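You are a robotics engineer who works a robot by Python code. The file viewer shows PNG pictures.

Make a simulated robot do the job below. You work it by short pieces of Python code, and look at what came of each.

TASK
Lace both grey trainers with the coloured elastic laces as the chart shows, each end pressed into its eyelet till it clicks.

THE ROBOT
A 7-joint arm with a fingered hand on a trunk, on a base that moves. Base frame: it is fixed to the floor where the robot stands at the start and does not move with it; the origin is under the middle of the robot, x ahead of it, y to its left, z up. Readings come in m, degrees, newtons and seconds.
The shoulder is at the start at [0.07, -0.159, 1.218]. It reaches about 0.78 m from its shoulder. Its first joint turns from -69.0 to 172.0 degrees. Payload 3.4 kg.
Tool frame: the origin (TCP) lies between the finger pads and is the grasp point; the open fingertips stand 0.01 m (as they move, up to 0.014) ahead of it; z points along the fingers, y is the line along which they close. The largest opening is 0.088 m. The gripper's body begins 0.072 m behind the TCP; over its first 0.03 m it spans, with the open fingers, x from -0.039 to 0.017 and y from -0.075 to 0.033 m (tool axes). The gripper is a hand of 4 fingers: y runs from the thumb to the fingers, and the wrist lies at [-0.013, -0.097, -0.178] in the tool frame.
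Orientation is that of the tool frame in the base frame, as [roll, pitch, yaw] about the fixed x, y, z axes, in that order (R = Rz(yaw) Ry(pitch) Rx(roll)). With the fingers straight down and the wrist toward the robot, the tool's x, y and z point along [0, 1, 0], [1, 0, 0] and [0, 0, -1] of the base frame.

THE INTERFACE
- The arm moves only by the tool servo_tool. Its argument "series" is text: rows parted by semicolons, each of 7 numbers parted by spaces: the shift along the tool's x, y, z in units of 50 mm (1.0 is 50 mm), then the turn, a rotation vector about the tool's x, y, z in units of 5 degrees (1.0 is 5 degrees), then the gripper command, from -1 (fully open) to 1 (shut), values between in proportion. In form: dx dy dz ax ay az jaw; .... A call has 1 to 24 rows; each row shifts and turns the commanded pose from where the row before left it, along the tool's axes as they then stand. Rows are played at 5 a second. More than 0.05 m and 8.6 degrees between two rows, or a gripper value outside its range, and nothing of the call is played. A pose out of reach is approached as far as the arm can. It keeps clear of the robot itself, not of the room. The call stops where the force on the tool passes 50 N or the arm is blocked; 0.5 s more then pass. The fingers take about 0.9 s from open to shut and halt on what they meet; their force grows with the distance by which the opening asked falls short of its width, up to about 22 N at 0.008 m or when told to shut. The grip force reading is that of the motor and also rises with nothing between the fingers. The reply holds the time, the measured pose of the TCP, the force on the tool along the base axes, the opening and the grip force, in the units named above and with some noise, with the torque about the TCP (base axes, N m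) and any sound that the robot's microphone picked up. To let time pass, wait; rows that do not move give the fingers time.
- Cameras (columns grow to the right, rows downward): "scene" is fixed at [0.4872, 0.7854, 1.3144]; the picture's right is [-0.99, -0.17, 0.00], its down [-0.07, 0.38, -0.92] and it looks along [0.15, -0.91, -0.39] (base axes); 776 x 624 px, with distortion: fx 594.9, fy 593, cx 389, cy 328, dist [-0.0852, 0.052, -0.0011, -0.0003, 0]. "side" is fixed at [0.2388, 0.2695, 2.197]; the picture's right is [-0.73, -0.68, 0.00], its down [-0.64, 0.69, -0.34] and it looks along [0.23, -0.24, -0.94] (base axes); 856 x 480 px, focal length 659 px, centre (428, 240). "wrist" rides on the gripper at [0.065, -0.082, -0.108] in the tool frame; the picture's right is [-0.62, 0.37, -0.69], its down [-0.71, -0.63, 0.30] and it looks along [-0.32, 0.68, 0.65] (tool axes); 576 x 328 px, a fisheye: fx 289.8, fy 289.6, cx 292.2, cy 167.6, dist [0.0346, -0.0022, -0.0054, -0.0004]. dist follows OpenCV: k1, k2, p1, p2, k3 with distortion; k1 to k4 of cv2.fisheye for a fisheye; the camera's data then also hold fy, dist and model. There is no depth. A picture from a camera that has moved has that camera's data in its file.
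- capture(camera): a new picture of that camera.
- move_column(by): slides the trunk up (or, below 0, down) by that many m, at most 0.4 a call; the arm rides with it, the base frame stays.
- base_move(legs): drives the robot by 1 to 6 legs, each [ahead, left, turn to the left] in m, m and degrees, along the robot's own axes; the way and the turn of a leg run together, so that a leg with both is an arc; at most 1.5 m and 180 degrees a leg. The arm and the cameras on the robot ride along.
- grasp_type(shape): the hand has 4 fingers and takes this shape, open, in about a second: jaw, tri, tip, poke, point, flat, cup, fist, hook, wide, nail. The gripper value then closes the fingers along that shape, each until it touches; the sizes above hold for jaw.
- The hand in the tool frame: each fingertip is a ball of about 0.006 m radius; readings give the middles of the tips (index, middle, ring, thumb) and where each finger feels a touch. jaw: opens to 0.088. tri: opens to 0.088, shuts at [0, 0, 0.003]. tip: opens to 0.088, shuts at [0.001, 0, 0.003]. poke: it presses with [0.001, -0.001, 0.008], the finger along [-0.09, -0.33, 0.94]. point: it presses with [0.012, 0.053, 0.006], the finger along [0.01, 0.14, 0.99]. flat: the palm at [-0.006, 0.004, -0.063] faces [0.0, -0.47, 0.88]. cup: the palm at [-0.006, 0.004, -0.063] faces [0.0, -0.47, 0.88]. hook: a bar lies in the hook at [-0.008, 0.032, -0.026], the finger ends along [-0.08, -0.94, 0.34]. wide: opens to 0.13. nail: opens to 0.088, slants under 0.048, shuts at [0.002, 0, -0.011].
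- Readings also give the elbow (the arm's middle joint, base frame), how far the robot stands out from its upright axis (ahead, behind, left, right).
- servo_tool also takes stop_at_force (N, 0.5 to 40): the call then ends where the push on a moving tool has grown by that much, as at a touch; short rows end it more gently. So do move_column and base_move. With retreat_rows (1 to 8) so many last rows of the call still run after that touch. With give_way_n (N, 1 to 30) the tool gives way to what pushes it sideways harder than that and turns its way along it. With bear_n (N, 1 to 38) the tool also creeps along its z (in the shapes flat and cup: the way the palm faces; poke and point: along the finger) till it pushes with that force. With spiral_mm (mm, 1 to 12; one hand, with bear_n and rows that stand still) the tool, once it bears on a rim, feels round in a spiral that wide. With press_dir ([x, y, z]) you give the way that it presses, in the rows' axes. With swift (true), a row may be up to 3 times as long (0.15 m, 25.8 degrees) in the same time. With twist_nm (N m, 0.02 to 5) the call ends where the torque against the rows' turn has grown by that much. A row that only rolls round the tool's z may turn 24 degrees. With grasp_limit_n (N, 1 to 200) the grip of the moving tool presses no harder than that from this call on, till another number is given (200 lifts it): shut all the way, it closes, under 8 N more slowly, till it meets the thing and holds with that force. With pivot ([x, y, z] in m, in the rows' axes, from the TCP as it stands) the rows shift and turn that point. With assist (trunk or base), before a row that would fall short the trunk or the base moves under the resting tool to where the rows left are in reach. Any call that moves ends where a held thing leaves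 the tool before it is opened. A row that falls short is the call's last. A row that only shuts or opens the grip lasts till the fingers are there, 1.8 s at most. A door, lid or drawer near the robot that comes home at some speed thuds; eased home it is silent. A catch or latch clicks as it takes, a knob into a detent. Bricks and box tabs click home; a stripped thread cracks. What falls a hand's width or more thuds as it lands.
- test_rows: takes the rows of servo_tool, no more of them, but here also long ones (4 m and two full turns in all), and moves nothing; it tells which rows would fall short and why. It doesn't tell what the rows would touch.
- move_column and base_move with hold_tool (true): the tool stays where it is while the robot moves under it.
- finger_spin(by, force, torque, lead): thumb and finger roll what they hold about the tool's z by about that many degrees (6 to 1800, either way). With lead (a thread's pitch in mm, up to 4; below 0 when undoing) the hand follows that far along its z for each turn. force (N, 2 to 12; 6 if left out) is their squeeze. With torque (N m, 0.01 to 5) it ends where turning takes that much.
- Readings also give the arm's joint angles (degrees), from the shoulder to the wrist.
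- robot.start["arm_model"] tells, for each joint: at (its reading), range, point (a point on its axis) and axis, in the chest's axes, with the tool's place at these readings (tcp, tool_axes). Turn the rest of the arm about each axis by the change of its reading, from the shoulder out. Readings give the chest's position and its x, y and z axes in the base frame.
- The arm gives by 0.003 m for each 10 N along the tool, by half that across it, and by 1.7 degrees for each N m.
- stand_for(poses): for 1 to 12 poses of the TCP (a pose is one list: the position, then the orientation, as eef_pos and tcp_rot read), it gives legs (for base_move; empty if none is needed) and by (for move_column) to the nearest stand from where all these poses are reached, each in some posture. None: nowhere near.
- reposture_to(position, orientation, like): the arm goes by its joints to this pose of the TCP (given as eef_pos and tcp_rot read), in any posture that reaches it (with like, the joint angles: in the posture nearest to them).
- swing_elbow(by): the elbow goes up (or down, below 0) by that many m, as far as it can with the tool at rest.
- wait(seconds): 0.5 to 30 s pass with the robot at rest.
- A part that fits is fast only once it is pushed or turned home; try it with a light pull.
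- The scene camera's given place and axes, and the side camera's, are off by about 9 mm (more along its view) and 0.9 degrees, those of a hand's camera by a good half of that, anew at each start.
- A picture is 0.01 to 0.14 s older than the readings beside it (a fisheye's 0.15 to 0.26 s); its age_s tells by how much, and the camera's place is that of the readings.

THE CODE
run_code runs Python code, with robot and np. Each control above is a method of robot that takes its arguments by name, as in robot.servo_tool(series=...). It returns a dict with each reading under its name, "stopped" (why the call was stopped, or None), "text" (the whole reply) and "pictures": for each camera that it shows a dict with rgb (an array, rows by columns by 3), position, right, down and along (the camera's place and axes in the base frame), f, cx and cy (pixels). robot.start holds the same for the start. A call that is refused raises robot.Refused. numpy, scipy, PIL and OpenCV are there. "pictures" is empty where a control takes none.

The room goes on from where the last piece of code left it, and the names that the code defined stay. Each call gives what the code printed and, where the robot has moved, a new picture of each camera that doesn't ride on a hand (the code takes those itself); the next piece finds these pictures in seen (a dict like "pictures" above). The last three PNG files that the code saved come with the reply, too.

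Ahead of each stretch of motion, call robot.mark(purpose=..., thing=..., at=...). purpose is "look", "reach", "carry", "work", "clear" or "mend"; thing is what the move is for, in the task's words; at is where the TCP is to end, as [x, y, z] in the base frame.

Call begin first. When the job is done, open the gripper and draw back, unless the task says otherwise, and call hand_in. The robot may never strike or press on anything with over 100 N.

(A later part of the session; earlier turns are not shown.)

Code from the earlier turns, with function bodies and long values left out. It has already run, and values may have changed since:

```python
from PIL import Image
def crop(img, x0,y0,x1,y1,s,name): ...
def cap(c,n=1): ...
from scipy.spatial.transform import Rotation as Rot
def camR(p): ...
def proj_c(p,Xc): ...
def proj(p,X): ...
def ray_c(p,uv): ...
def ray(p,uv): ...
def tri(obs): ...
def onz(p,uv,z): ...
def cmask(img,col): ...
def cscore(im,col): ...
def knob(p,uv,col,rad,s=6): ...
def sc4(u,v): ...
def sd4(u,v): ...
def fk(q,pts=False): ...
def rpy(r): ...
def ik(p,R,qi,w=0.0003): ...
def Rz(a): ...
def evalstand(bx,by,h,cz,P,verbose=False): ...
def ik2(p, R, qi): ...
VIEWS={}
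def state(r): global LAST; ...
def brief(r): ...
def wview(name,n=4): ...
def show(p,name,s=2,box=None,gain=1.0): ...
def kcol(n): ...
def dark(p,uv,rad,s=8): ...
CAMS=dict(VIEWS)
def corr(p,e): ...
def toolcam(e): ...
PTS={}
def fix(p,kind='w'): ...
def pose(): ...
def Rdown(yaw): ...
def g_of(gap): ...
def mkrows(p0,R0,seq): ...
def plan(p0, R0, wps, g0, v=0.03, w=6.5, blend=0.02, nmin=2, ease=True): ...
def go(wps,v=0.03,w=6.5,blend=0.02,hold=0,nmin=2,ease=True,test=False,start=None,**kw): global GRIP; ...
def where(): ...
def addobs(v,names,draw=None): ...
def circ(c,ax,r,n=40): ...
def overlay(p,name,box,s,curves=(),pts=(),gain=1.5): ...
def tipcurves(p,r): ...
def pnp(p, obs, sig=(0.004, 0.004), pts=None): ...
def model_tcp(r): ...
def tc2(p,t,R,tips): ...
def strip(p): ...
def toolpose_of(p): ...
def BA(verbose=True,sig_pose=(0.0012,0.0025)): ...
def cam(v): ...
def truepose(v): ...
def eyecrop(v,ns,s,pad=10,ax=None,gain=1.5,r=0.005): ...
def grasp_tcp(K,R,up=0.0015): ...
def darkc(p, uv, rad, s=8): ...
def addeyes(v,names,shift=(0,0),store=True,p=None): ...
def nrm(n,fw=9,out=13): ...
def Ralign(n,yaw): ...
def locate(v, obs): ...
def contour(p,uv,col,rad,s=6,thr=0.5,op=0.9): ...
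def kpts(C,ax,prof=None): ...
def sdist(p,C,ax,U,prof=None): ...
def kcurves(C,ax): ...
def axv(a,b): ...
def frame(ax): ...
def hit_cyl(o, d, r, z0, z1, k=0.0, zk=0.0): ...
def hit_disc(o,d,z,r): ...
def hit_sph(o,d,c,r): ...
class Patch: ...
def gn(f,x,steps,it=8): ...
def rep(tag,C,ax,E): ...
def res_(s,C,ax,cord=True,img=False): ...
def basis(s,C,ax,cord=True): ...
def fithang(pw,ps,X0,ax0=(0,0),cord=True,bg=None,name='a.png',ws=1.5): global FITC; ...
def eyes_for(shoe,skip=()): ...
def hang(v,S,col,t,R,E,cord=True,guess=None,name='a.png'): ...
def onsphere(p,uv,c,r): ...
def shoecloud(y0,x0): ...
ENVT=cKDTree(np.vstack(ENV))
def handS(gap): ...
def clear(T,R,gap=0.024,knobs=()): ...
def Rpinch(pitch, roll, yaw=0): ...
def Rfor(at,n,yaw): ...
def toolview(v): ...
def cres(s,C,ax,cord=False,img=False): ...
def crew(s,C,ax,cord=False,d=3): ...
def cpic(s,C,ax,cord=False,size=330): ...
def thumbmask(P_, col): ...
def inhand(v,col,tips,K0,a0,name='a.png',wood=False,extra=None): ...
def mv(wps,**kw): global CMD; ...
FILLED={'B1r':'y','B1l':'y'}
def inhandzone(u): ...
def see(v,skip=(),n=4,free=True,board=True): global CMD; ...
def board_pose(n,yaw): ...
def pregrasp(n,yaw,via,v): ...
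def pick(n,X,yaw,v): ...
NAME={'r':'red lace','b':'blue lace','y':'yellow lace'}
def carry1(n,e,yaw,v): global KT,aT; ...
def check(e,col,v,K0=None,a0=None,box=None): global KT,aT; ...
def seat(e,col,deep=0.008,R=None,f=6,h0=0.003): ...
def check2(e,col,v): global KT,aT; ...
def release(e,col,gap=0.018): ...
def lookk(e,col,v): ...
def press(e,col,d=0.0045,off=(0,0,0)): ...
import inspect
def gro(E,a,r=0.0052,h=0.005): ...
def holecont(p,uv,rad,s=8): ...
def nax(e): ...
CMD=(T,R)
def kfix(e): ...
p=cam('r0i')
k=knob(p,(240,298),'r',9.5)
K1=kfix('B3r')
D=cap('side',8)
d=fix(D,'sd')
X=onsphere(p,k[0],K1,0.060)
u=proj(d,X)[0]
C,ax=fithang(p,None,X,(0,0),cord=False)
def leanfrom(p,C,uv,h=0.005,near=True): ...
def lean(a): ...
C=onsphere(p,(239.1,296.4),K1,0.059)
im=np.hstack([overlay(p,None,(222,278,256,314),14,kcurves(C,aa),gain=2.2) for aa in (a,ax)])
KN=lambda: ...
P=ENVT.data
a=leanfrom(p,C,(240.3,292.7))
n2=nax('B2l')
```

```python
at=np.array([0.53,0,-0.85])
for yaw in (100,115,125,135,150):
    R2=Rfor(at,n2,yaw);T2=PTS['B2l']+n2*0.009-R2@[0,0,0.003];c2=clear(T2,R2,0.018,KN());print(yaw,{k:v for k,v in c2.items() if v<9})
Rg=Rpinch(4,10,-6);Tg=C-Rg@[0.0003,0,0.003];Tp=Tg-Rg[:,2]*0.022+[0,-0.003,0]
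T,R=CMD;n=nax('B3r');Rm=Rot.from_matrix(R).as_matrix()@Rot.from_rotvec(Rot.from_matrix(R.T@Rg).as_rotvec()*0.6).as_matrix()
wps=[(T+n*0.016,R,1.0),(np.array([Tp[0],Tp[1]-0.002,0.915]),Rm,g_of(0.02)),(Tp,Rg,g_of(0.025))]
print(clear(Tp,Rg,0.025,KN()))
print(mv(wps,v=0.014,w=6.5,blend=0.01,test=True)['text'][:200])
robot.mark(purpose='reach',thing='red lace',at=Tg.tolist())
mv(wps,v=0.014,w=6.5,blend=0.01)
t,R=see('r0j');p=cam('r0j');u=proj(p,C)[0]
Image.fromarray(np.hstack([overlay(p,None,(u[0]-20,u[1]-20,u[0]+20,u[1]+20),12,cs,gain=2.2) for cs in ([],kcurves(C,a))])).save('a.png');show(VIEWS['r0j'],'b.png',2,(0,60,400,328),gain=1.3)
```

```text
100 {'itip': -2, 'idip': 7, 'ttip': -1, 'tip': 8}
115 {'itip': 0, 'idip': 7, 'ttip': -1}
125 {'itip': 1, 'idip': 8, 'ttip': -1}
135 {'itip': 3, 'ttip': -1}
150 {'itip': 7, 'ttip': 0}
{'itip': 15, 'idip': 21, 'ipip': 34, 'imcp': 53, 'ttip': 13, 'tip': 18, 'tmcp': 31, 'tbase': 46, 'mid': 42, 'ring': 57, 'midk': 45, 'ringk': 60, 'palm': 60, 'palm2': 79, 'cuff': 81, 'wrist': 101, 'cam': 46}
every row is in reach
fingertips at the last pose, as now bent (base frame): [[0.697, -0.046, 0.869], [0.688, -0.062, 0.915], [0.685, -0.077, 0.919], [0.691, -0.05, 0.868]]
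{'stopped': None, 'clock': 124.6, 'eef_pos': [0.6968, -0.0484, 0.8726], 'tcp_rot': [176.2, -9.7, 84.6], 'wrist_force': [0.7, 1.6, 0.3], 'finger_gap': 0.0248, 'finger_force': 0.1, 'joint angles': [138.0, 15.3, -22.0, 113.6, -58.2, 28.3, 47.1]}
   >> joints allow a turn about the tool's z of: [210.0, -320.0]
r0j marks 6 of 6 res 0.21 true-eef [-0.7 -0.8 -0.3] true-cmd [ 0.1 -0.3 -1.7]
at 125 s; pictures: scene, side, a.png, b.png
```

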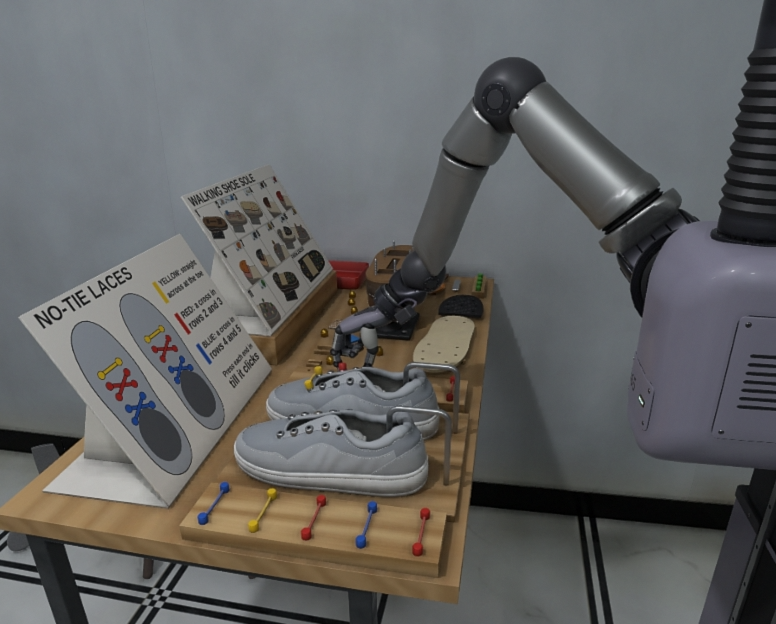

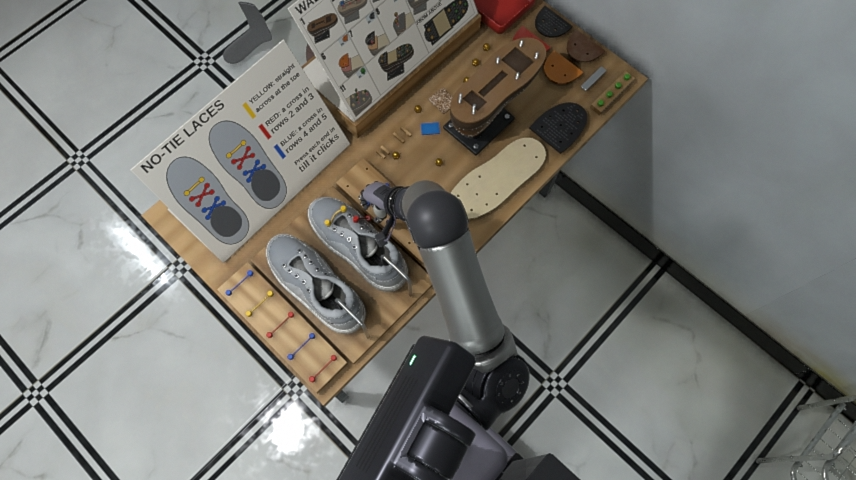

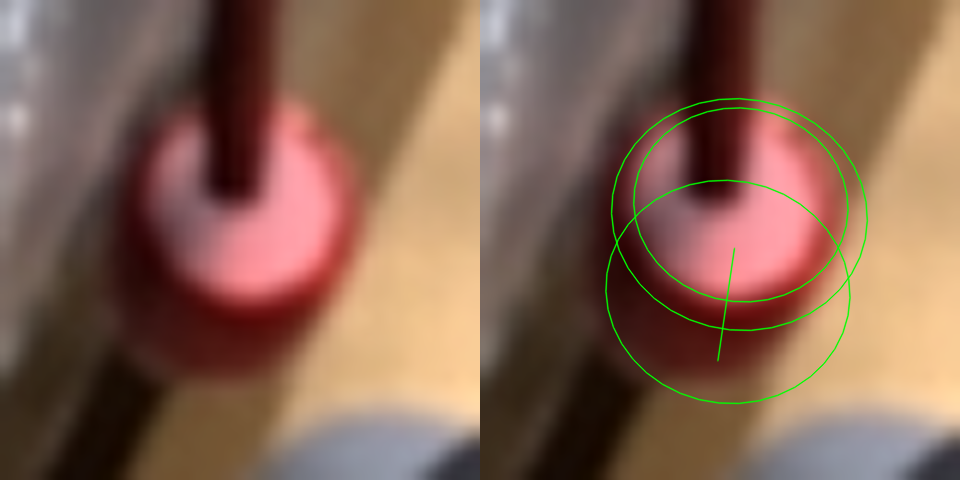

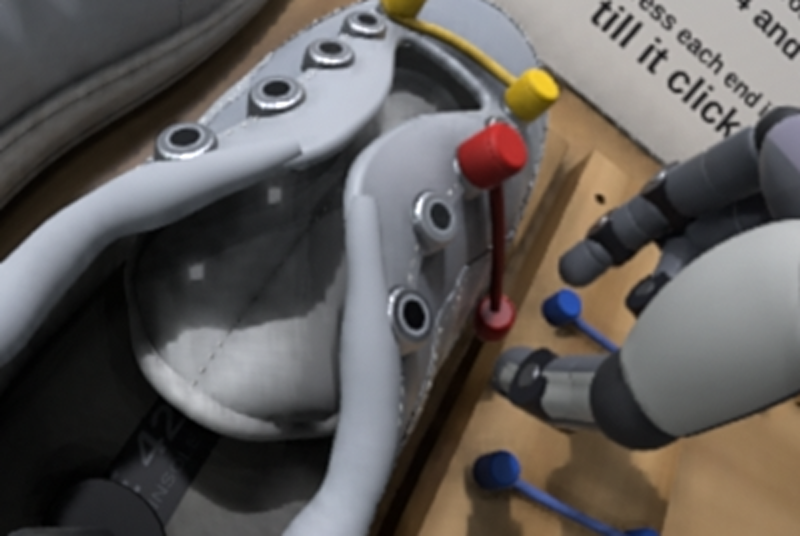

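```python
box0=np.array([int(u[0]-20),int(u[1]-20)]);px=lambda x,y:box0+np.array([x,y])/12-0.5
uc=px(238,236);ut=px(250,200)
X,res=tri([(cam('r0i'),(239.1,296.4)),(p,uc)]);print(X,res,np.linalg.norm(X-K1));print(onsphere(p,uc,K1,0.059))
C=0.5*(X+onsphere(p,uc,K1,0.059));a=leanfrom(p,C,ut);print(C,lean(a))
def pinch(C,Rg,col,gap=0.024,zt=0.003):
    Tg=C-Rg@[0.0003,-0.001,zt];robot.mark(purpose='reach',thing=NAME[col],at=Tg.tolist())
    mv([(Tg,Rg,g_of(gap))],v=0.007)
    r=mv([(Tg,Rg,1.0)],nmin=1,grasp_limit_n=6);print(r['fingertips']);return r
Rg=Rpinch(6,10,-6);print(Rg.T@a,clear(C-Rg@[0.0003,-0.001,0.003],Rg,0.024,KN()))
pinch(C,Rg,'r')
t,R=see('r0k',free=False);p=cam('r0k');KT=R.T@(C-t);aT=R.T@a;print(KT,aT)
KT,aT=inhand('r0k','r',LAST['fingertips'],KT,aT,name=None)
pt=toolview('r0k');Image.fromarray(np.hstack([overlay(pt,None,(240,185,305,240),8,cs,gain=1.8) for cs in ([],kcurves(KT,aT))])).save('a.png');show(VIEWS['r0k'],'b.png',2,(0,60,400,328),gain=1.3)
```

```text
[ 0.6996 -0.0413  0.8469] [array([ 0.3, -0.2]), array([-0.1,  0.4])] 0.06105653168597538
[ 0.6986 -0.0406  0.8489]
[ 0.6991 -0.0409  0.8479] [-10.  20.]
[ 0.4797 -0.0989 -0.8718] {'itip': 3, 'idip': 5, 'ipip': 17, 'imcp': 33, 'ttip': 3, 'tip': 6, 'tmcp': 14, 'tbase': 26, 'mid': 26, 'ring': 41, 'midk': 28, 'ringk': 44, 'palm': 39, 'palm2': 57, 'cuff': 59, 'wrist': 75, 'cam': 20}
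{'stopped': None, 'clock': 125.9, 'eef_pos': [0.7001, -0.0423, 0.8523], 'tcp_rot': [173.9, -9.9, 85.1], 'wrist_force': [-0.9, -0.3, 0.2], 'finger_gap': 0.0249, 'finger_force': 0.1, 'joint angles': [132.5, 13.6, -21.4, 113.1, -49.9, 34.2, 41.4]}
   >> touch: [-, -, -, [0.0052, -0.02, 0.0046]] | joints allow a turn about the tool's z of: [90.0, -320.0]
{'stopped': None, 'clock': 127.5, 'eef_pos': [0.7004, -0.0422, 0.8522], 'tcp_rot': [173.8, -9.9, 85.1], 'wrist_force': [0.1, -0.6, 0.1], 'finger_gap': 0.0078, 'finger_force': 2.9, 'joint angles': [132.5, 13.7, -21.4, 113.1, -49.8, 34.3, 41.3]}
   >> mean force: [-0.2, -0.46, 0.18] | touch: [[0.0004, 0.0058, 0.0027], -, -, [0.0013, -0.0084, 0.0038]] | joints allow a turn about the tool's z of: [90.0, -320.0]
[[0.0017, 0.0101, 0.0037], [-0.0068, -0.003, -0.0455], [-0.0212, -0.0064, -0.051], [0.0007, -0.0114, 0.0015]]
r0k marks 3 of 3 res 0.23 true-eef [ 0.3  0.2 -2.1] true-cmd [ 1.  -0.2 -0.8]
[ 0.0005 -0.0019  0.0022] [ 0.4834 -0.0982 -0.8699]
in hand: centre [ 0.4 -0.6  1.7] axis [ 0.48 -0.31 -0.82] tip [-6.2  3.7 13.3] cost 225.1
at 127 s; pictures: scene, side, a.png, b.png
```

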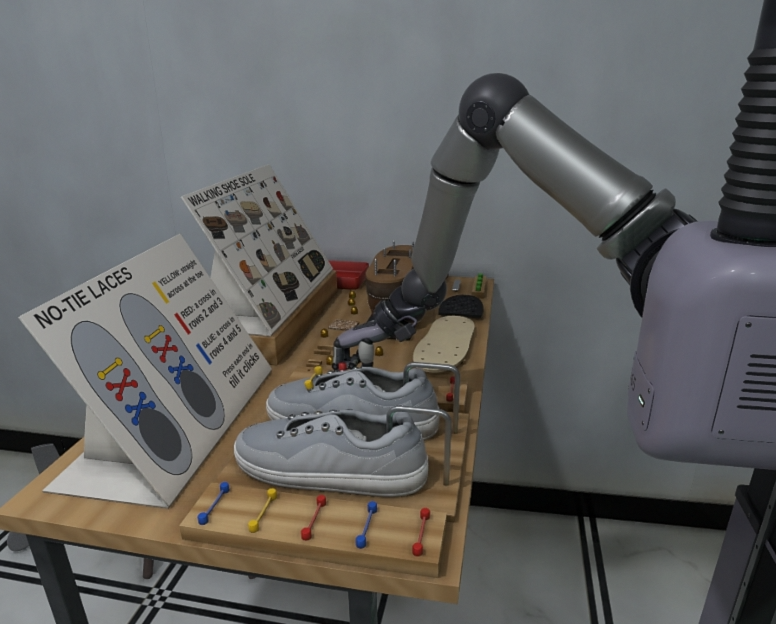

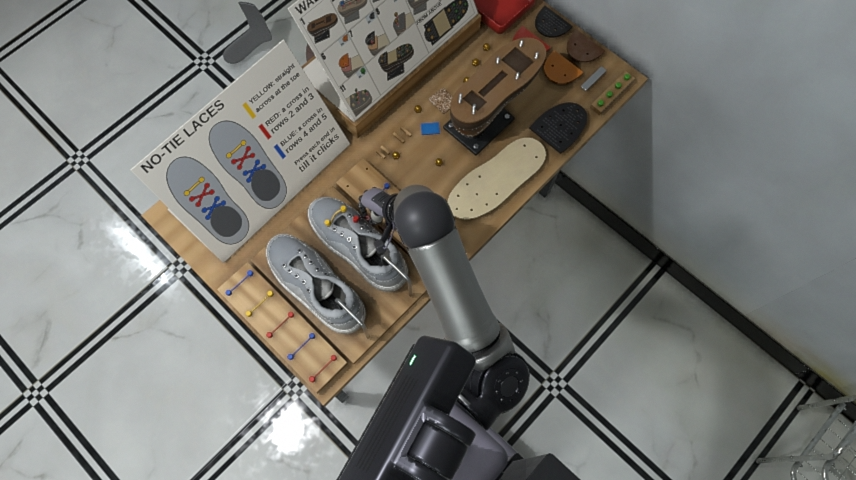

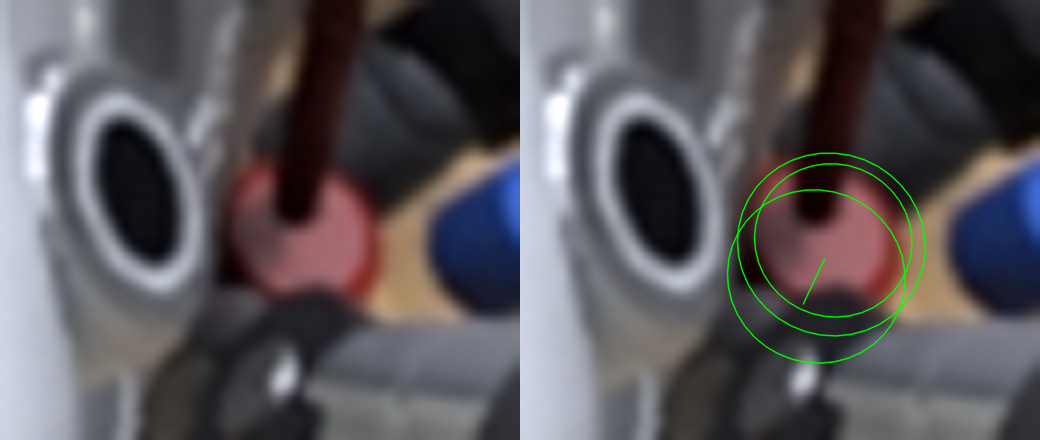

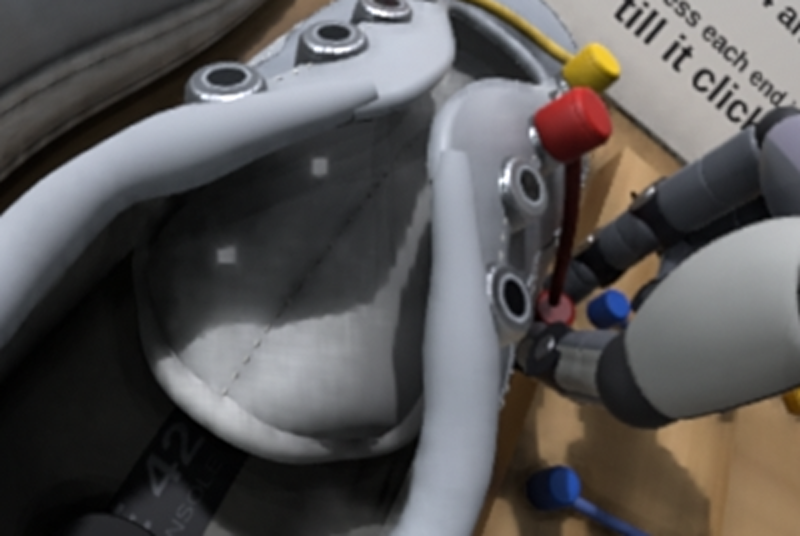

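```python
def slerp(R0,R1,f): return R0@Rot.from_rotvec(Rot.from_matrix(R0.T@R1).as_rotvec()*f).as_matrix()
def carry2(e,e1,col,yaw,h=0.021,zo=0.022,test=False):
    E=PTS[e];n=nax(e);K1=kfix(e1);T,R=CMD;R2=Rfor(aT,n,yaw);so=-1 if e1[2]=='r' else 1
    K0=T+R@KT;Kf=E+n*h;zt=max(K1[2]+0.005+zo,Kf[2]+0.004)
    Ks=[(K0+[0,so*0.004,0.018],R),(np.array([K0[0]*0.8+0.2*Kf[0],K0[1]+so*0.002,K1[2]+0.014]),slerp(R,R2,0.3)),(np.array([(K1[0]+Kf[0])/2,K1[1]-so*0.002,zt]),slerp(R,R2,0.75)),(Kf+[0,so*0.006,0.007],R2),(Kf,R2)]
    wps=[(K-Rr@KT,Rr,None) for K,Rr in Ks]
    print('cord',[round(np.linalg.norm(K-K1)*1000) for K,_ in Ks],'clear',[min(clear(w[0],w[1],0.01,KN()).items(),key=lambda x:x[1]) for w in wps])
    rt=mv(wps,v=0.014,w=6,blend=0.01,test=True)['text'];print(rt[:150].split('\n')[0])
    if test or not rt.startswith('every'): return
    robot.mark(purpose='carry',thing=NAME[col],at=wps[-1][0].tolist())
    r=mv(wps,v=0.014,w=6,blend=0.01,hold=1);print(r['fingertips']);return r
KT=np.array([0.001,-0.0007,0.0028]);aT=np.array([0.5,0.0,-0.866])
carry2('B2l','B3r','r',135)
t,R=check('B2l','r','r0l')
```

```text
cord [48, 36, 29, 51, 54] clear [('ttip', 9), ('ttip', 25), ('ttip', 15), ('itip', 16), ('itip', 11)]
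every row is in reach
{'stopped': None, 'clock': 131.1, 'eef_pos': [0.7248, 0.039, 0.9124], 'tcp_rot': [-169.1, -25.3, 127.3], 'wrist_force': [-0.7, 0.3, 0.1], 'finger_gap': 0.0072, 'finger_force': 2.9, 'joint angles': [123.5, 7.9, -19.8, 75.2, -126.3, 66.6, 100.1]}
   >> touch: [[0.0, 0.0056, 0.0031], -, -, [0.0001, -0.0054, 0.003]] | joints allow a turn about the tool's z of: [60.0, -50.0]
[[0.0017, 0.0101, 0.0037], [-0.0068, -0.003, -0.0455], [-0.0203, -0.0054, -0.052], [0.0007, -0.0114, 0.0015]]
r0l marks 18 of 19 res 0.74 true-eef [-0.5 -1.9 -0.9] true-cmd [-0.6 -0.8  0.4]
in hand: centre [ 0.7 -0.6  3.6] axis [ 0.57  0.16 -0.81] tip [-7.2 -2.8 14.9] cost 65.2
centre rel eyelet [ 0.9  2.9 20.1] tip [-0.9 -1.8  7.1] lean [ 8. 20.]
at 131 s; pictures: scene, side, a.png, b.png
```

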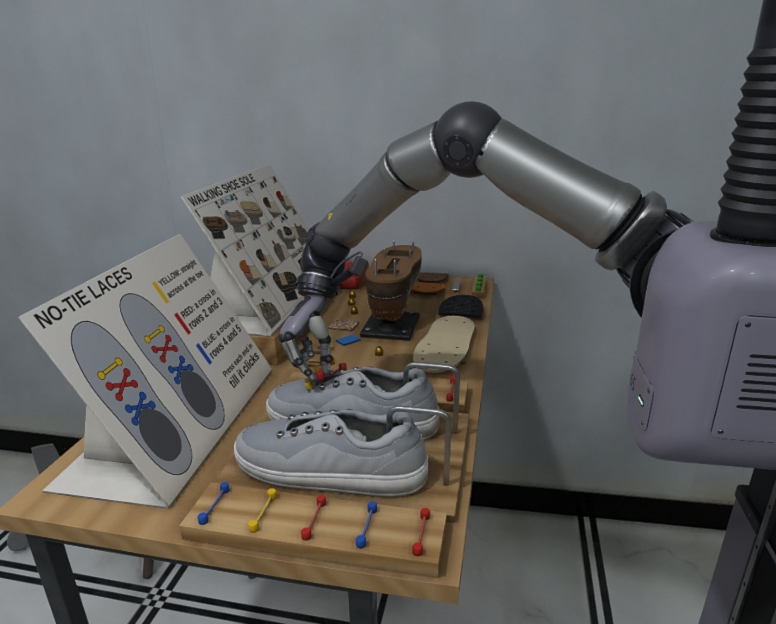

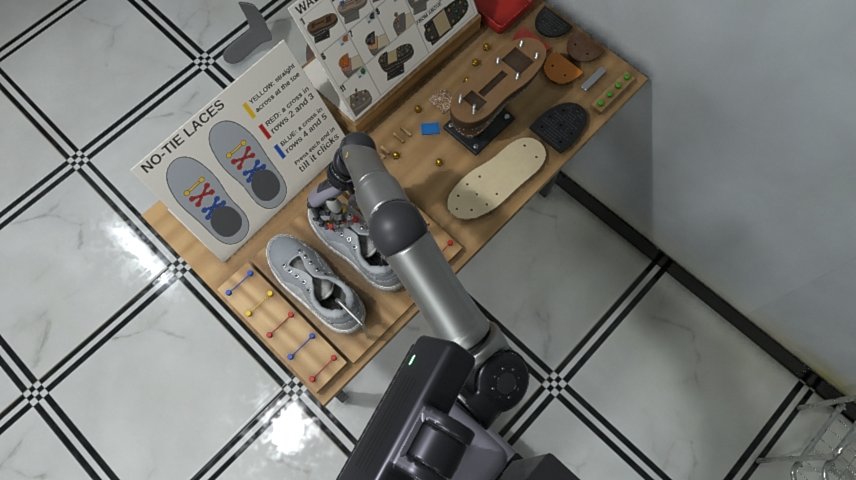

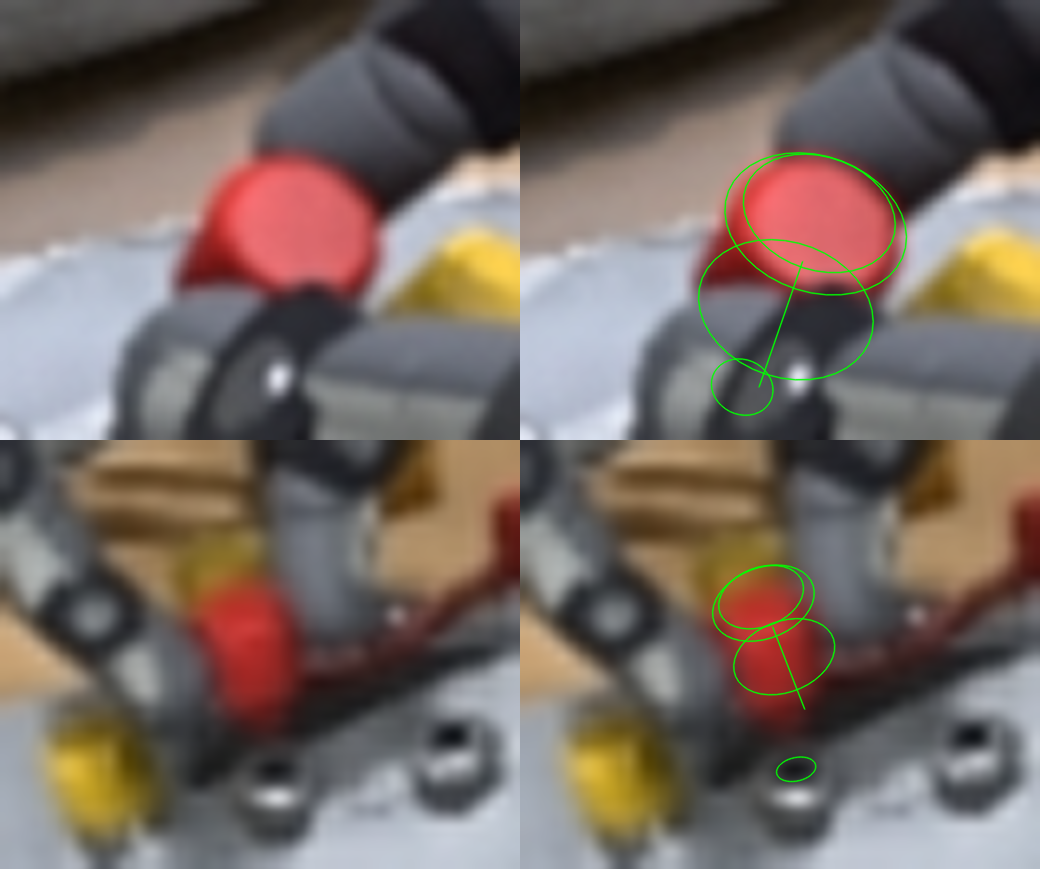

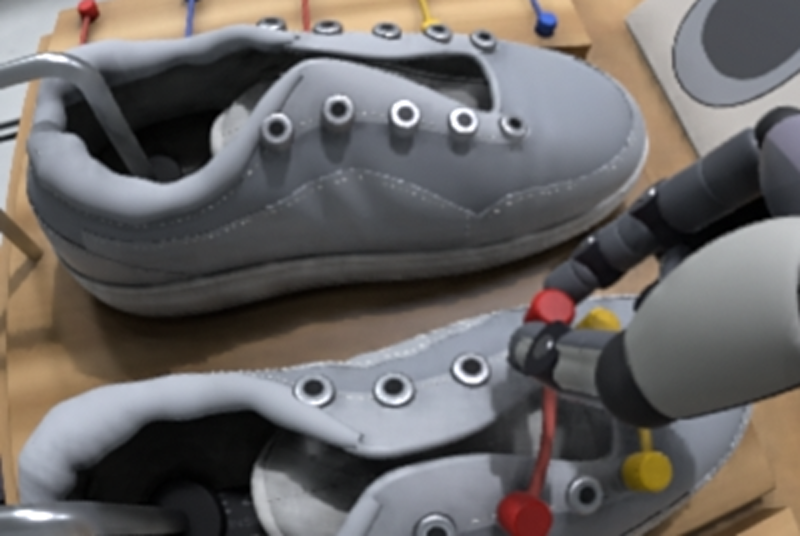

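```python
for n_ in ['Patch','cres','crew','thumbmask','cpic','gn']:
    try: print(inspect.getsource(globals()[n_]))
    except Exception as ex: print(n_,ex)
def cmp(v,e,cands,name='a.png'):
    E=PTS[e];t,R=truepose(v);p=cam(v);q=fix(CAMS['s_'+v],'sc');u=proj(q,E)[0];b=(int(u[0])-13,int(u[1])-20,int(u[0])+13,int(u[1])+6);rows=[]
    for K_,a_ in cands:
        a_=np.array(a_,float);a_/=np.linalg.norm(a_);K=t+R@(np.array(K_)/1000);a=R@a_;cs=kcurves(K,a)+[circ(E,nax(e),0.0023),circ(K-a*0.014,a,0.002)]
        rows.append(np.vstack([overlay(p,None,(256,198,296,236),8,cs,gain=1.6)[:,:312],overlay(q,None,b,12,cs,gain=1.3)]))
        print(K_,a_.round(2),'tip rel',((K-a*0.014-E)*1000).round(1),'lean',lean(a))
    Image.fromarray(np.hstack(rows)).save(name)
cmp('r0l','B2l',[((0.8,-0.5,3.6),(0.48,0,-0.88)),((1.5,0.5,4.5),(0.45,-0.03,-0.88)),((1.2,0,4.0),(0.40,0.05,-0.9)),((2,0.5,3.5),(0.5,-0.05,-0.88))])
```

```text
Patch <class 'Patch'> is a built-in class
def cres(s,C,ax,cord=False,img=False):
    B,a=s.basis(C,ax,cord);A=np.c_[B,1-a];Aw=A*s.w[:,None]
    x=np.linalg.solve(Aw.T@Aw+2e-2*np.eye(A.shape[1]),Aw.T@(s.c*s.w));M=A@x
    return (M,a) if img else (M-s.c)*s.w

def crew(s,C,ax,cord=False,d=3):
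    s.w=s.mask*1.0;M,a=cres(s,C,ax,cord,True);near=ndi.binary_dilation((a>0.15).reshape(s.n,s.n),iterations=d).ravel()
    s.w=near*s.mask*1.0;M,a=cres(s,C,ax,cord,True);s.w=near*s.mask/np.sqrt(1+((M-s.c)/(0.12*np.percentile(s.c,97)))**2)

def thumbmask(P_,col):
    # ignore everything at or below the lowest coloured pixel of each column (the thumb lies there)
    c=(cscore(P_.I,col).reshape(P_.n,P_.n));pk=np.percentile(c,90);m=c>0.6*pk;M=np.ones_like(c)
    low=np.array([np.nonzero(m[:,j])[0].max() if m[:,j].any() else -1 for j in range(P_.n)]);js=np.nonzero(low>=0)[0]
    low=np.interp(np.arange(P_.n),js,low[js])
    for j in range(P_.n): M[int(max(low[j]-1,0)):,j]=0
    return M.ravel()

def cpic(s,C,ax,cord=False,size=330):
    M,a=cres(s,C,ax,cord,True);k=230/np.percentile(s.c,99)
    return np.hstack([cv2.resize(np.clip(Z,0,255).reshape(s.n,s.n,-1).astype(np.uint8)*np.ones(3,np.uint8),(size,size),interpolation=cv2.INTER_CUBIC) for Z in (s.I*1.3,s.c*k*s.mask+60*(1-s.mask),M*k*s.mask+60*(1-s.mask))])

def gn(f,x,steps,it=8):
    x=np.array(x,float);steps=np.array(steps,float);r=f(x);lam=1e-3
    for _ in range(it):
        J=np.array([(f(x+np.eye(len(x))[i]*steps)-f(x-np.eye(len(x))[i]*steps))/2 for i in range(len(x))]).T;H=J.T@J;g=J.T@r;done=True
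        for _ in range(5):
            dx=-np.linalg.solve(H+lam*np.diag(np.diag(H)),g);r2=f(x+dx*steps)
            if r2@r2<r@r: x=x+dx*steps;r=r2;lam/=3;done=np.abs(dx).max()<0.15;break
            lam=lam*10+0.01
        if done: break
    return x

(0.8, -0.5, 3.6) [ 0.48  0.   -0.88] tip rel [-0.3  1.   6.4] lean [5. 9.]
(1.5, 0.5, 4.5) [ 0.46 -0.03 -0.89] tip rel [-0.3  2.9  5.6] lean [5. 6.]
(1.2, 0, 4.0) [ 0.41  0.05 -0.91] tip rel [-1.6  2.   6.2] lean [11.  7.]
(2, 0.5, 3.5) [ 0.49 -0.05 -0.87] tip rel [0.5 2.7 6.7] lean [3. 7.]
at 131 s; pictures: a.png
```

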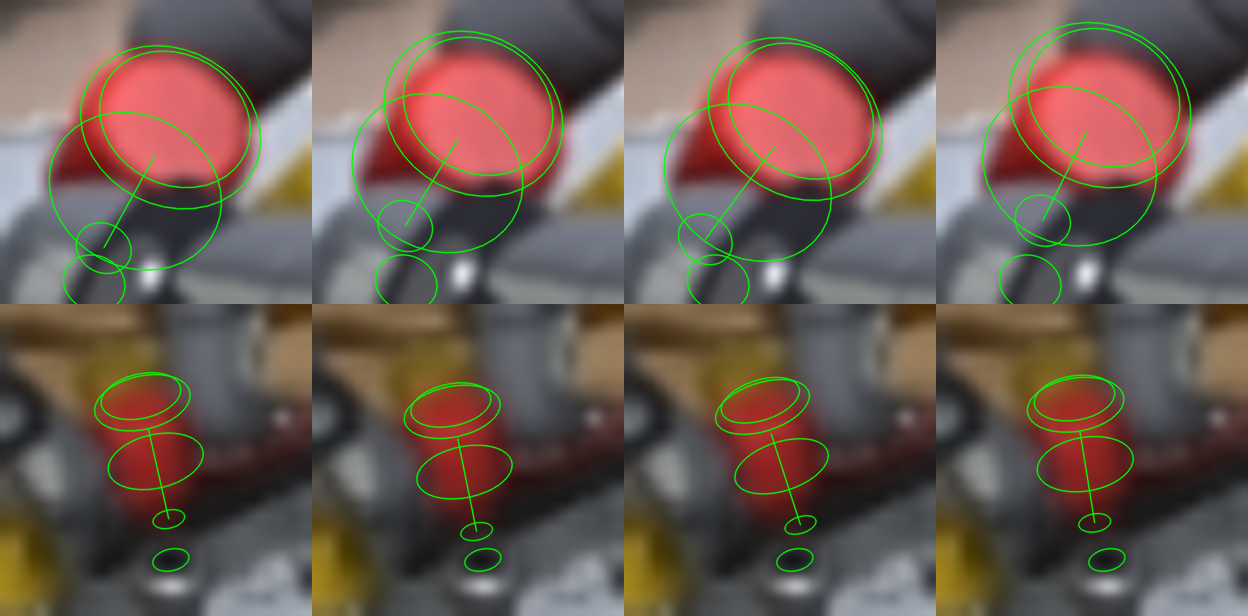

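```python
KT=np.array([0.0004,-0.0001,0.0042]);aT=np.array([0.48,-0.01,-0.877])
def seat(e,col,deep=0.008,R=None,f=6,h0=0.003):
    E=PTS[e];n=nax(e);R=CMD[1] if R is None else R;tipT=KT-aT*0.014
    T=lambda h:E+n*h-R@tipT
    robot.mark(purpose='work',thing=NAME[col],at=T(-deep).tolist())
    r=mv([(T(h0),R,None),(T(-deep),R,None)],v=0.003,blend=0,ease=False,stop_at_force=f)
    print('tip by reading',((np.array(r['eef_pos'])+R@tipT-E)*1000).round(1),r['fingertips'])
    return r
seat('B2l','r',deep=0.007)
t,R=check2('B2l','r','r0m')
```

```text
{'stopped': None, 'clock': 132.7, 'eef_pos': [0.7236, 0.0363, 0.8995], 'tcp_rot': [-169.3, -25.3, 127.3], 'wrist_force': [0.1, 0.6, 4.0], 'finger_gap': 0.0076, 'finger_force': 5.9, 'joint angles': [122.0, 8.5, -19.7, 74.6, -125.8, 66.0, 99.0]}
   >> touch: [[0.0014, 0.0053, 0.0027], -, -, [0.0012, -0.0064, 0.0032]] | joints allow a turn about the tool's z of: [60.0, -50.0]
tip by reading [-0.6  0.3 -6.4] [[0.0011, 0.0088, 0.0038], [-0.0065, -0.0033, -0.0464], [-0.0203, -0.0054, -0.052], [0.0012, -0.0116, 0.0024]]
r0m marks 20 of 20 res 0.94 true-eef [ 1.   0.4 -0.6] true-cmd [ 0.9  2.  -0.1]
in hand: centre [ 1.8 -0.9  1.8] axis [ 0.58  0.08 -0.81] tip [-6.3 -2.  13.1] cost 48.1
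centre rel eyelet [1.2 2.7 9.7] along 10.1 tip [ 0.3 -1.3 -3.7] lean [ 4. 17.]
at 133 s; pictures: scene, side, a.png, b.png
```

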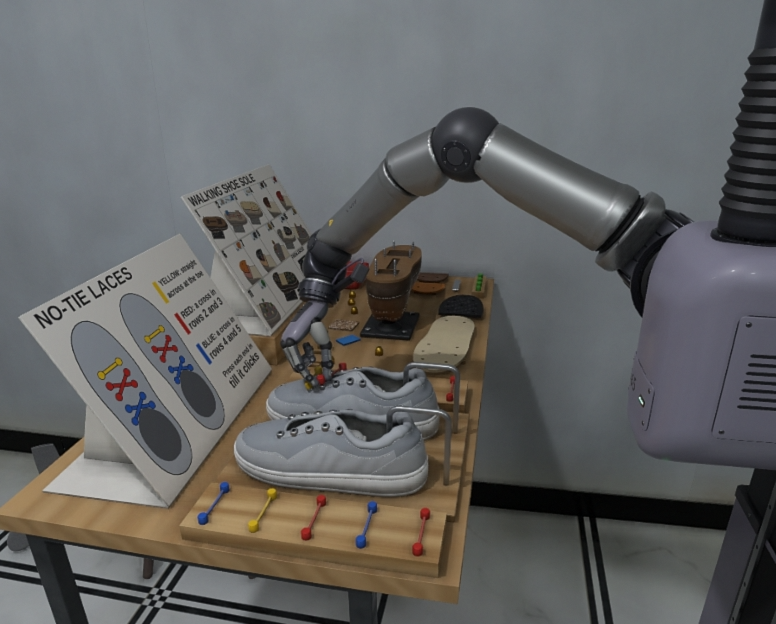

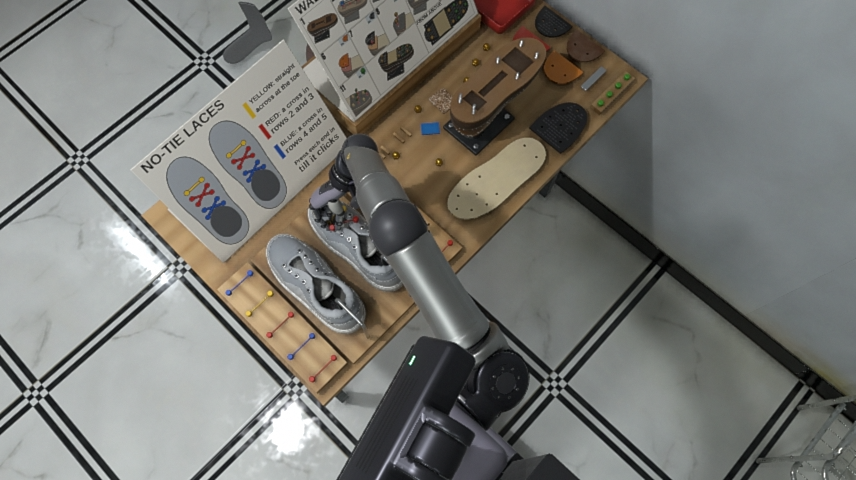

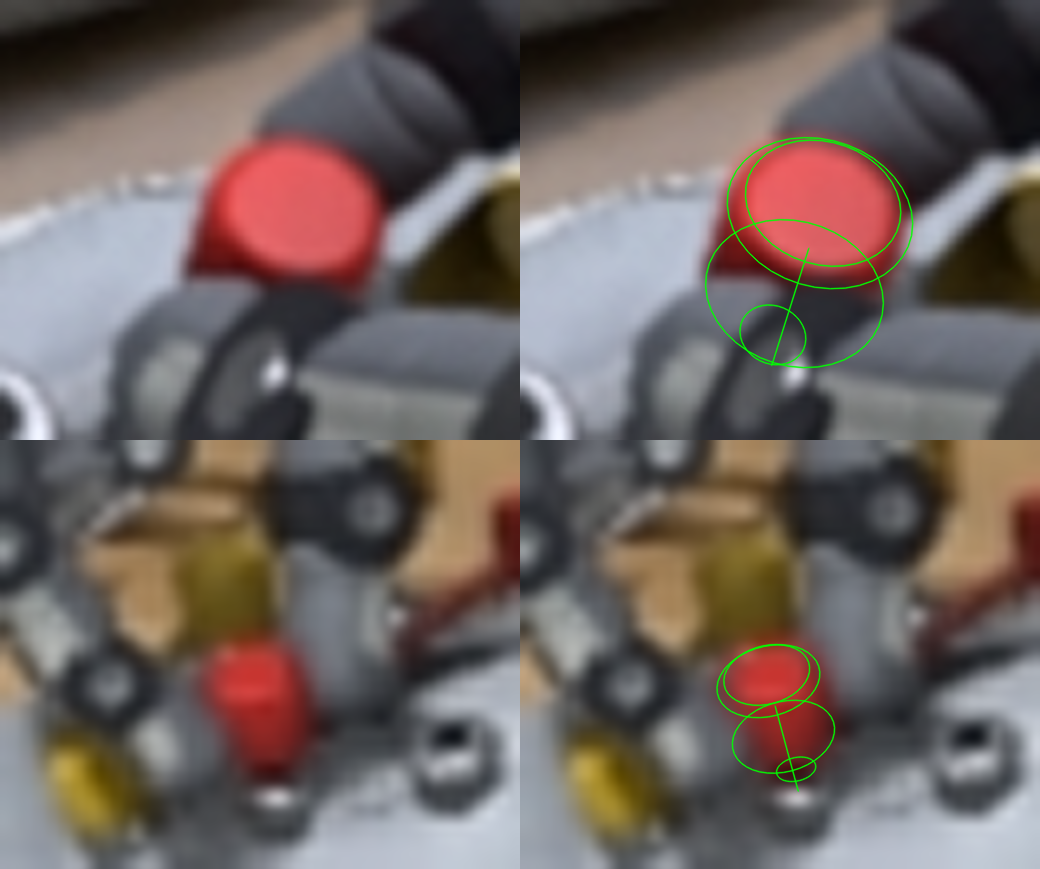

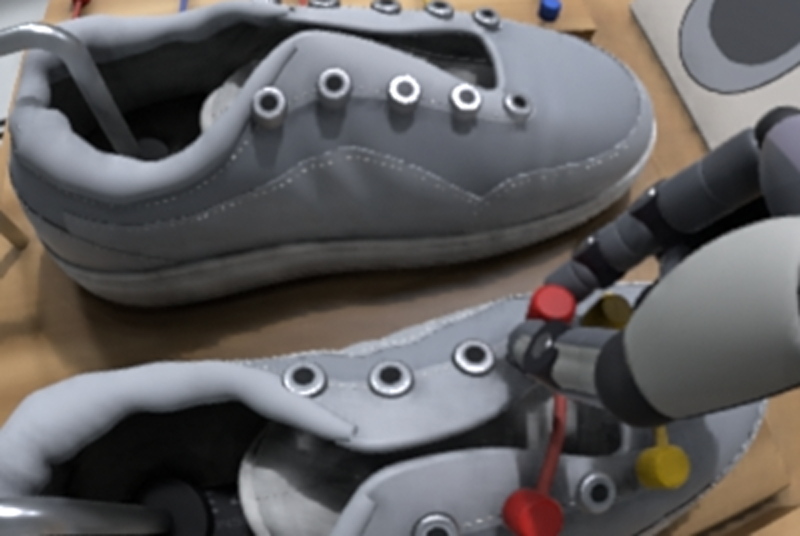

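```python
def release(e,col,yaw=None,gap=0.017,h=0.0155):
    E=PTS[e];n=nax(e);T,R=CMD;Tm=np.array(LAST['eef_pos']);top=E+n*0.014
    R2=R if yaw is None else Ralign(n,yaw);Tp=top+n*h-R2@[0.0,-0.0005,0]
    T0=T+n*max(0,(Tm-T)@n-0.0008);K0=T0+R@[0,0,0.003]
    wps=[(K0+n*0.009-R@[0,0,0.003],R,g_of(gap)),(Tp,R2,g_of(gap*0.6))]
    rt=mv([(T0,R,1.0)]+wps,v=0.006,w=6,blend=0.003,test=True)['text']
    if not rt.startswith('every'): print(rt);return
    robot.mark(purpose='work',thing=NAME[col],at=Tp.tolist())
    mv([(T0+n*0.0003,R,g_of(gap))],nmin=1)
    mv(wps,v=0.006,w=6,blend=0.003)
    r=mv([(Tp,R2,1.0)],nmin=1,grasp_limit_n=6);print(r['fingertips'])
def lookk(e,col,v,cands=None):
    if cands is None: see(v,skip=[e]);CAMS['s_'+v]=cap('scene',4);show(VIEWS[v],'b.png',2,(0,60,400,328),gain=1.3)
    E=PTS[e];n=nax(e);p=cam(v);q=fix(CAMS['s_'+v],'sc');u=proj(q,E)[0];b=(int(u[0])-13,int(u[1])-19,int(u[0])+13,int(u[1])+7);w=proj(p,E+n*0.009)[0];bw=(int(w[0])-19,int(w[1])-19,int(w[0])+20,int(w[1])+20)
    cols=[np.vstack([overlay(p,None,bw,8,gain=1.6),overlay(q,None,b,12,gain=1.3)])]
    for dx,dy,h in (cands or [(0,0,9.3)]):
        P0=E-n*0.002;a=n*0.016+np.array([dx,dy,0])/1000;a/=np.linalg.norm(a);K=P0+a*(h+2)/1000;cs=kcurves(K,a)+[circ(E,n,0.0023)]
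        cols.append(np.vstack([overlay(p,None,bw,8,cs,gain=1.6),overlay(q,None,b,12,cs,gain=1.3)]))
    Image.fromarray(np.hstack(cols)).save('a.png')
release('B2l','r',135)
lookk('B2l','r','r0n')
```

```text
{'stopped': None, 'clock': 134.2, 'eef_pos': [0.7247, 0.0367, 0.8984], 'tcp_rot': [-169.2, -25.2, 127.3], 'wrist_force': [-0.1, -0.4, 0.2], 'finger_gap': 0.0164, 'finger_force': 0.1, 'joint angles': [121.9, 8.4, -19.7, 74.7, -125.7, 65.9, 99.0]}
   >> touch: [-, -, -, [0.0009, -0.0178, 0.0089]] | joints allow a turn about the tool's z of: [60.0, -50.0]
{'stopped': None, 'clock': 136.3, 'eef_pos': [0.7232, 0.042, 0.9169], 'tcp_rot': [-169.8, 4.3, 135.6], 'wrist_force': [0.0, -0.5, -0.4], 'finger_gap': 0.01, 'finger_force': 0.0, 'joint angles': [138.4, -0.9, -15.8, 98.7, -120.9, 36.0, 75.9]}
   >> joints allow a turn about the tool's z of: [220.0, -160.0]
{'stopped': None, 'clock': 137.3, 'eef_pos': [0.7229, 0.0422, 0.9171], 'tcp_rot': [-169.8, 4.2, 135.5], 'wrist_force': [0.2, -0.2, 0.4], 'finger_gap': 0.0, 'finger_force': 6.2, 'joint angles': [138.5, -0.9, -15.8, 98.8, -120.9, 36.1, 75.9]}
   >> mean force: [-0.11, 0.14, 0.22] | joints allow a turn about the tool's z of: [220.0, -160.0]
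[[0.0019, 0.003, 0.0024], [-0.0064, -0.0033, -0.0426], [-0.0211, -0.0059, -0.0503], [-0.0002, -0.0038, 0.0024]]
r0n marks 15 of 15 res 0.36 true-eef [ 0.9 -0.1 -1.2] true-cmd [ 0.2  1.5 -1.5]
at 137 s; pictures: scene, side, b.png, a.png
```

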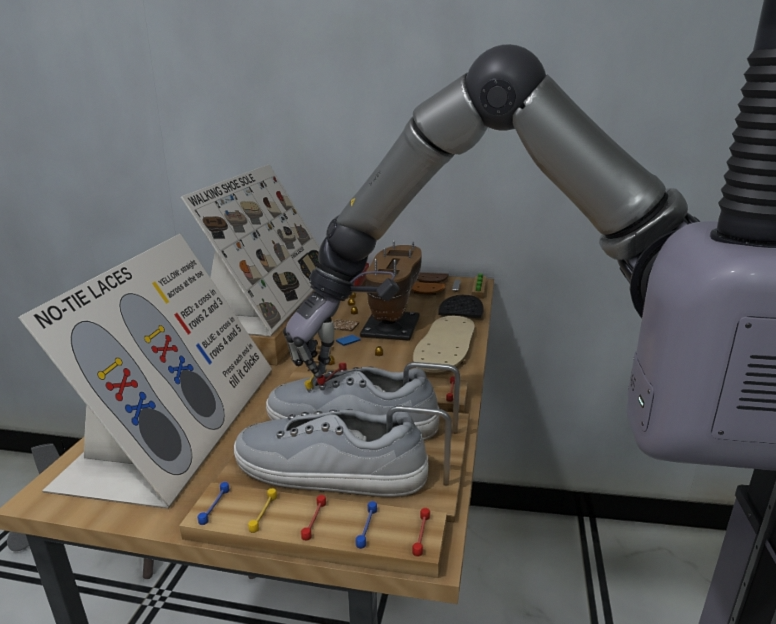

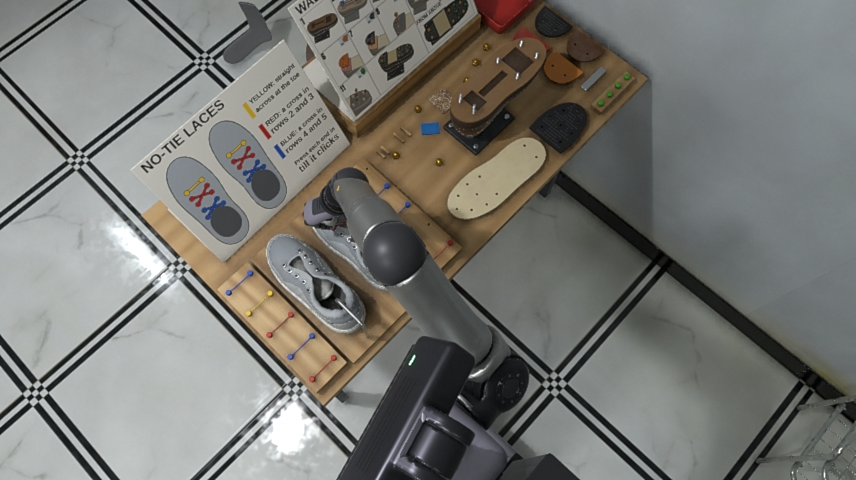

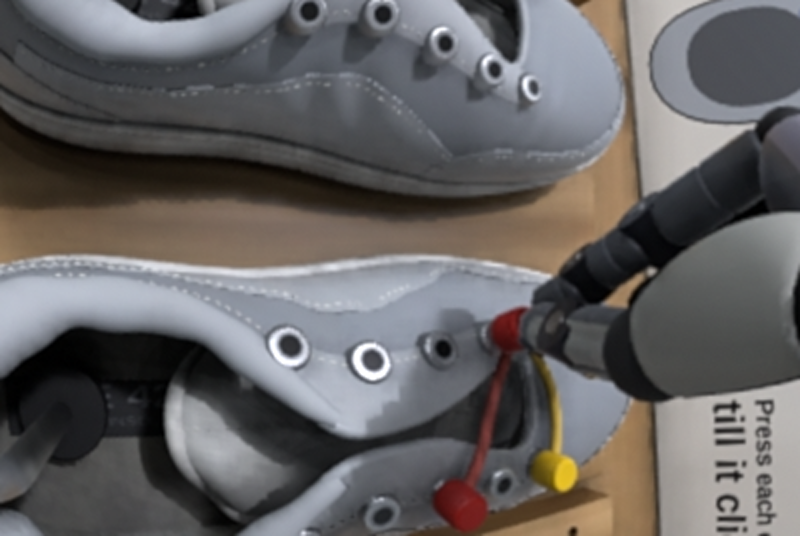

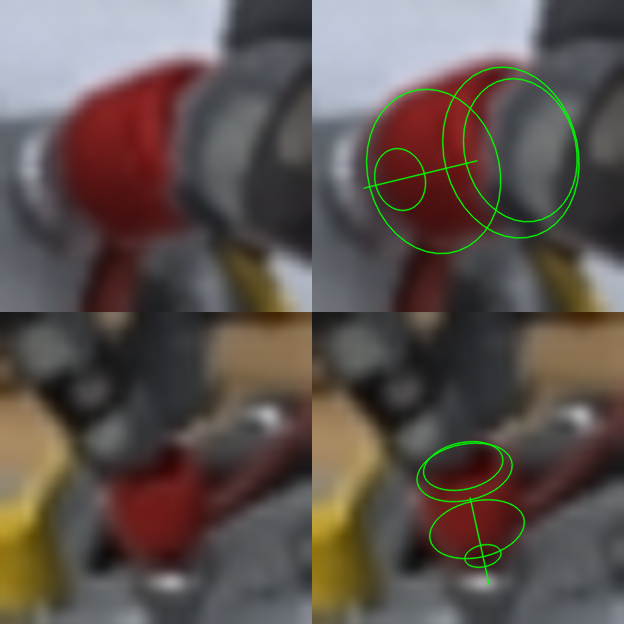

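```python
def press(e,col,d=0.0045,top_off=(0,0),f=24,bias=(-0.0006,0,0)):
    E=PTS[e];n=nax(e);T,R=CMD;top=E+n*0.014;ft=np.array(LAST['fingertips']);m=(ft[0]+ft[3])/2;o=R@[m[0]*0.5,m[1],0]-np.array(bias)
    to=np.r_[top_off,0]/1000
    robot.mark(purpose='work',thing=NAME[col],at=(top+n*0.004-o).tolist())
    r=mv([(top+to+n*0.0095-o,R,None),(top+n*0.005-o,R,None),(top-n*d-o,R,None)],v=0.003,blend=0,ease=False,stop_at_force=f)
    print('TCP above eyelet',round((np.array(r['eef_pos'])-E)@n*1000,1),r['fingertips'])
    if 'snap' in r['text']: FILLED[e]=col
    return r
r=press('B2l','r',top_off=(0,0.7),d=0.004)
```

```text
{'stopped': None, 'clock': 139.1, 'eef_pos': [0.7223, 0.0402, 0.9062], 'tcp_rot': [-170.1, 4.6, 135.7], 'wrist_force': [2.2, 1.7, 12.9], 'finger_gap': 0.0, 'finger_force': 5.4, 'joint angles': [137.1, 0.5, -15.3, 98.7, -119.7, 34.6, 73.4]}
   >> touch: [-, -, -, [-0.0001, -0.0025, 0.0061]] | joints allow a turn about the tool's z of: [210.0, -160.0] | heard: snap
TCP above eyelet 18.3 [[0.001, 0.0041, 0.0027], [-0.0063, -0.0017, -0.0468], [-0.0208, -0.004, -0.0539], [-0.0008, -0.0044, 0.0017]]
at 139 s; pictures: scene, side
```

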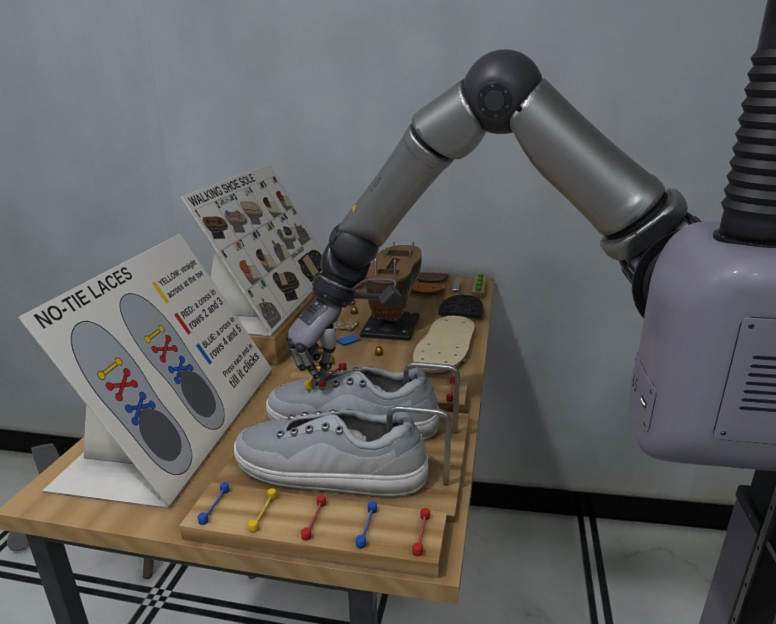

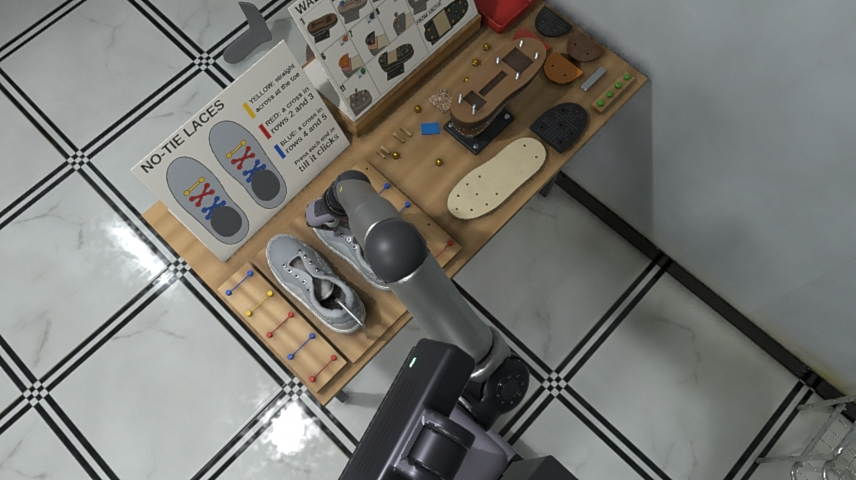

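```python
T,R=CMD;n=nax('B2l')
for yaw in (95,110,125,140):
    Tb,Rb=board_pose('R41',yaw)
    via=[(T+n*0.02,R,1.0),(np.array([0.66,-0.06,0.935]),slerp(R,Rb,0.5),g_of(0.015))]
    print(yaw,mv(via+[(Tb+[0,0,0.045],Rb,0.5),(Tb,Rb,0.5)],v=0.026,test=True)['text'][:260].replace('\n',' | '))
```

```text
95 every row is in reach | fingertips at the last pose, as now bent (base frame): [[0.537, -0.125, 0.829], [0.532, -0.133, 0.879], [0.531, -0.147, 0.885], [0.53, -0.127, 0.83]]
110 every row is in reach | fingertips at the last pose, as now bent (base frame): [[0.537, -0.123, 0.829], [0.534, -0.133, 0.879], [0.537, -0.147, 0.885], [0.53, -0.128, 0.83]]
125 every row is in reach | fingertips at the last pose, as now bent (base frame): [[0.536, -0.122, 0.829], [0.536, -0.132, 0.879], [0.542, -0.145, 0.885], [0.531, -0.128, 0.83]]
140 every row is in reach | fingertips at the last pose, as now bent (base frame): [[0.535, -0.121, 0.829], [0.537, -0.131, 0.879], [0.547, -0.142, 0.885], [0.532, -0.129, 0.83]]
at 139 s; pictures: scene, side
```

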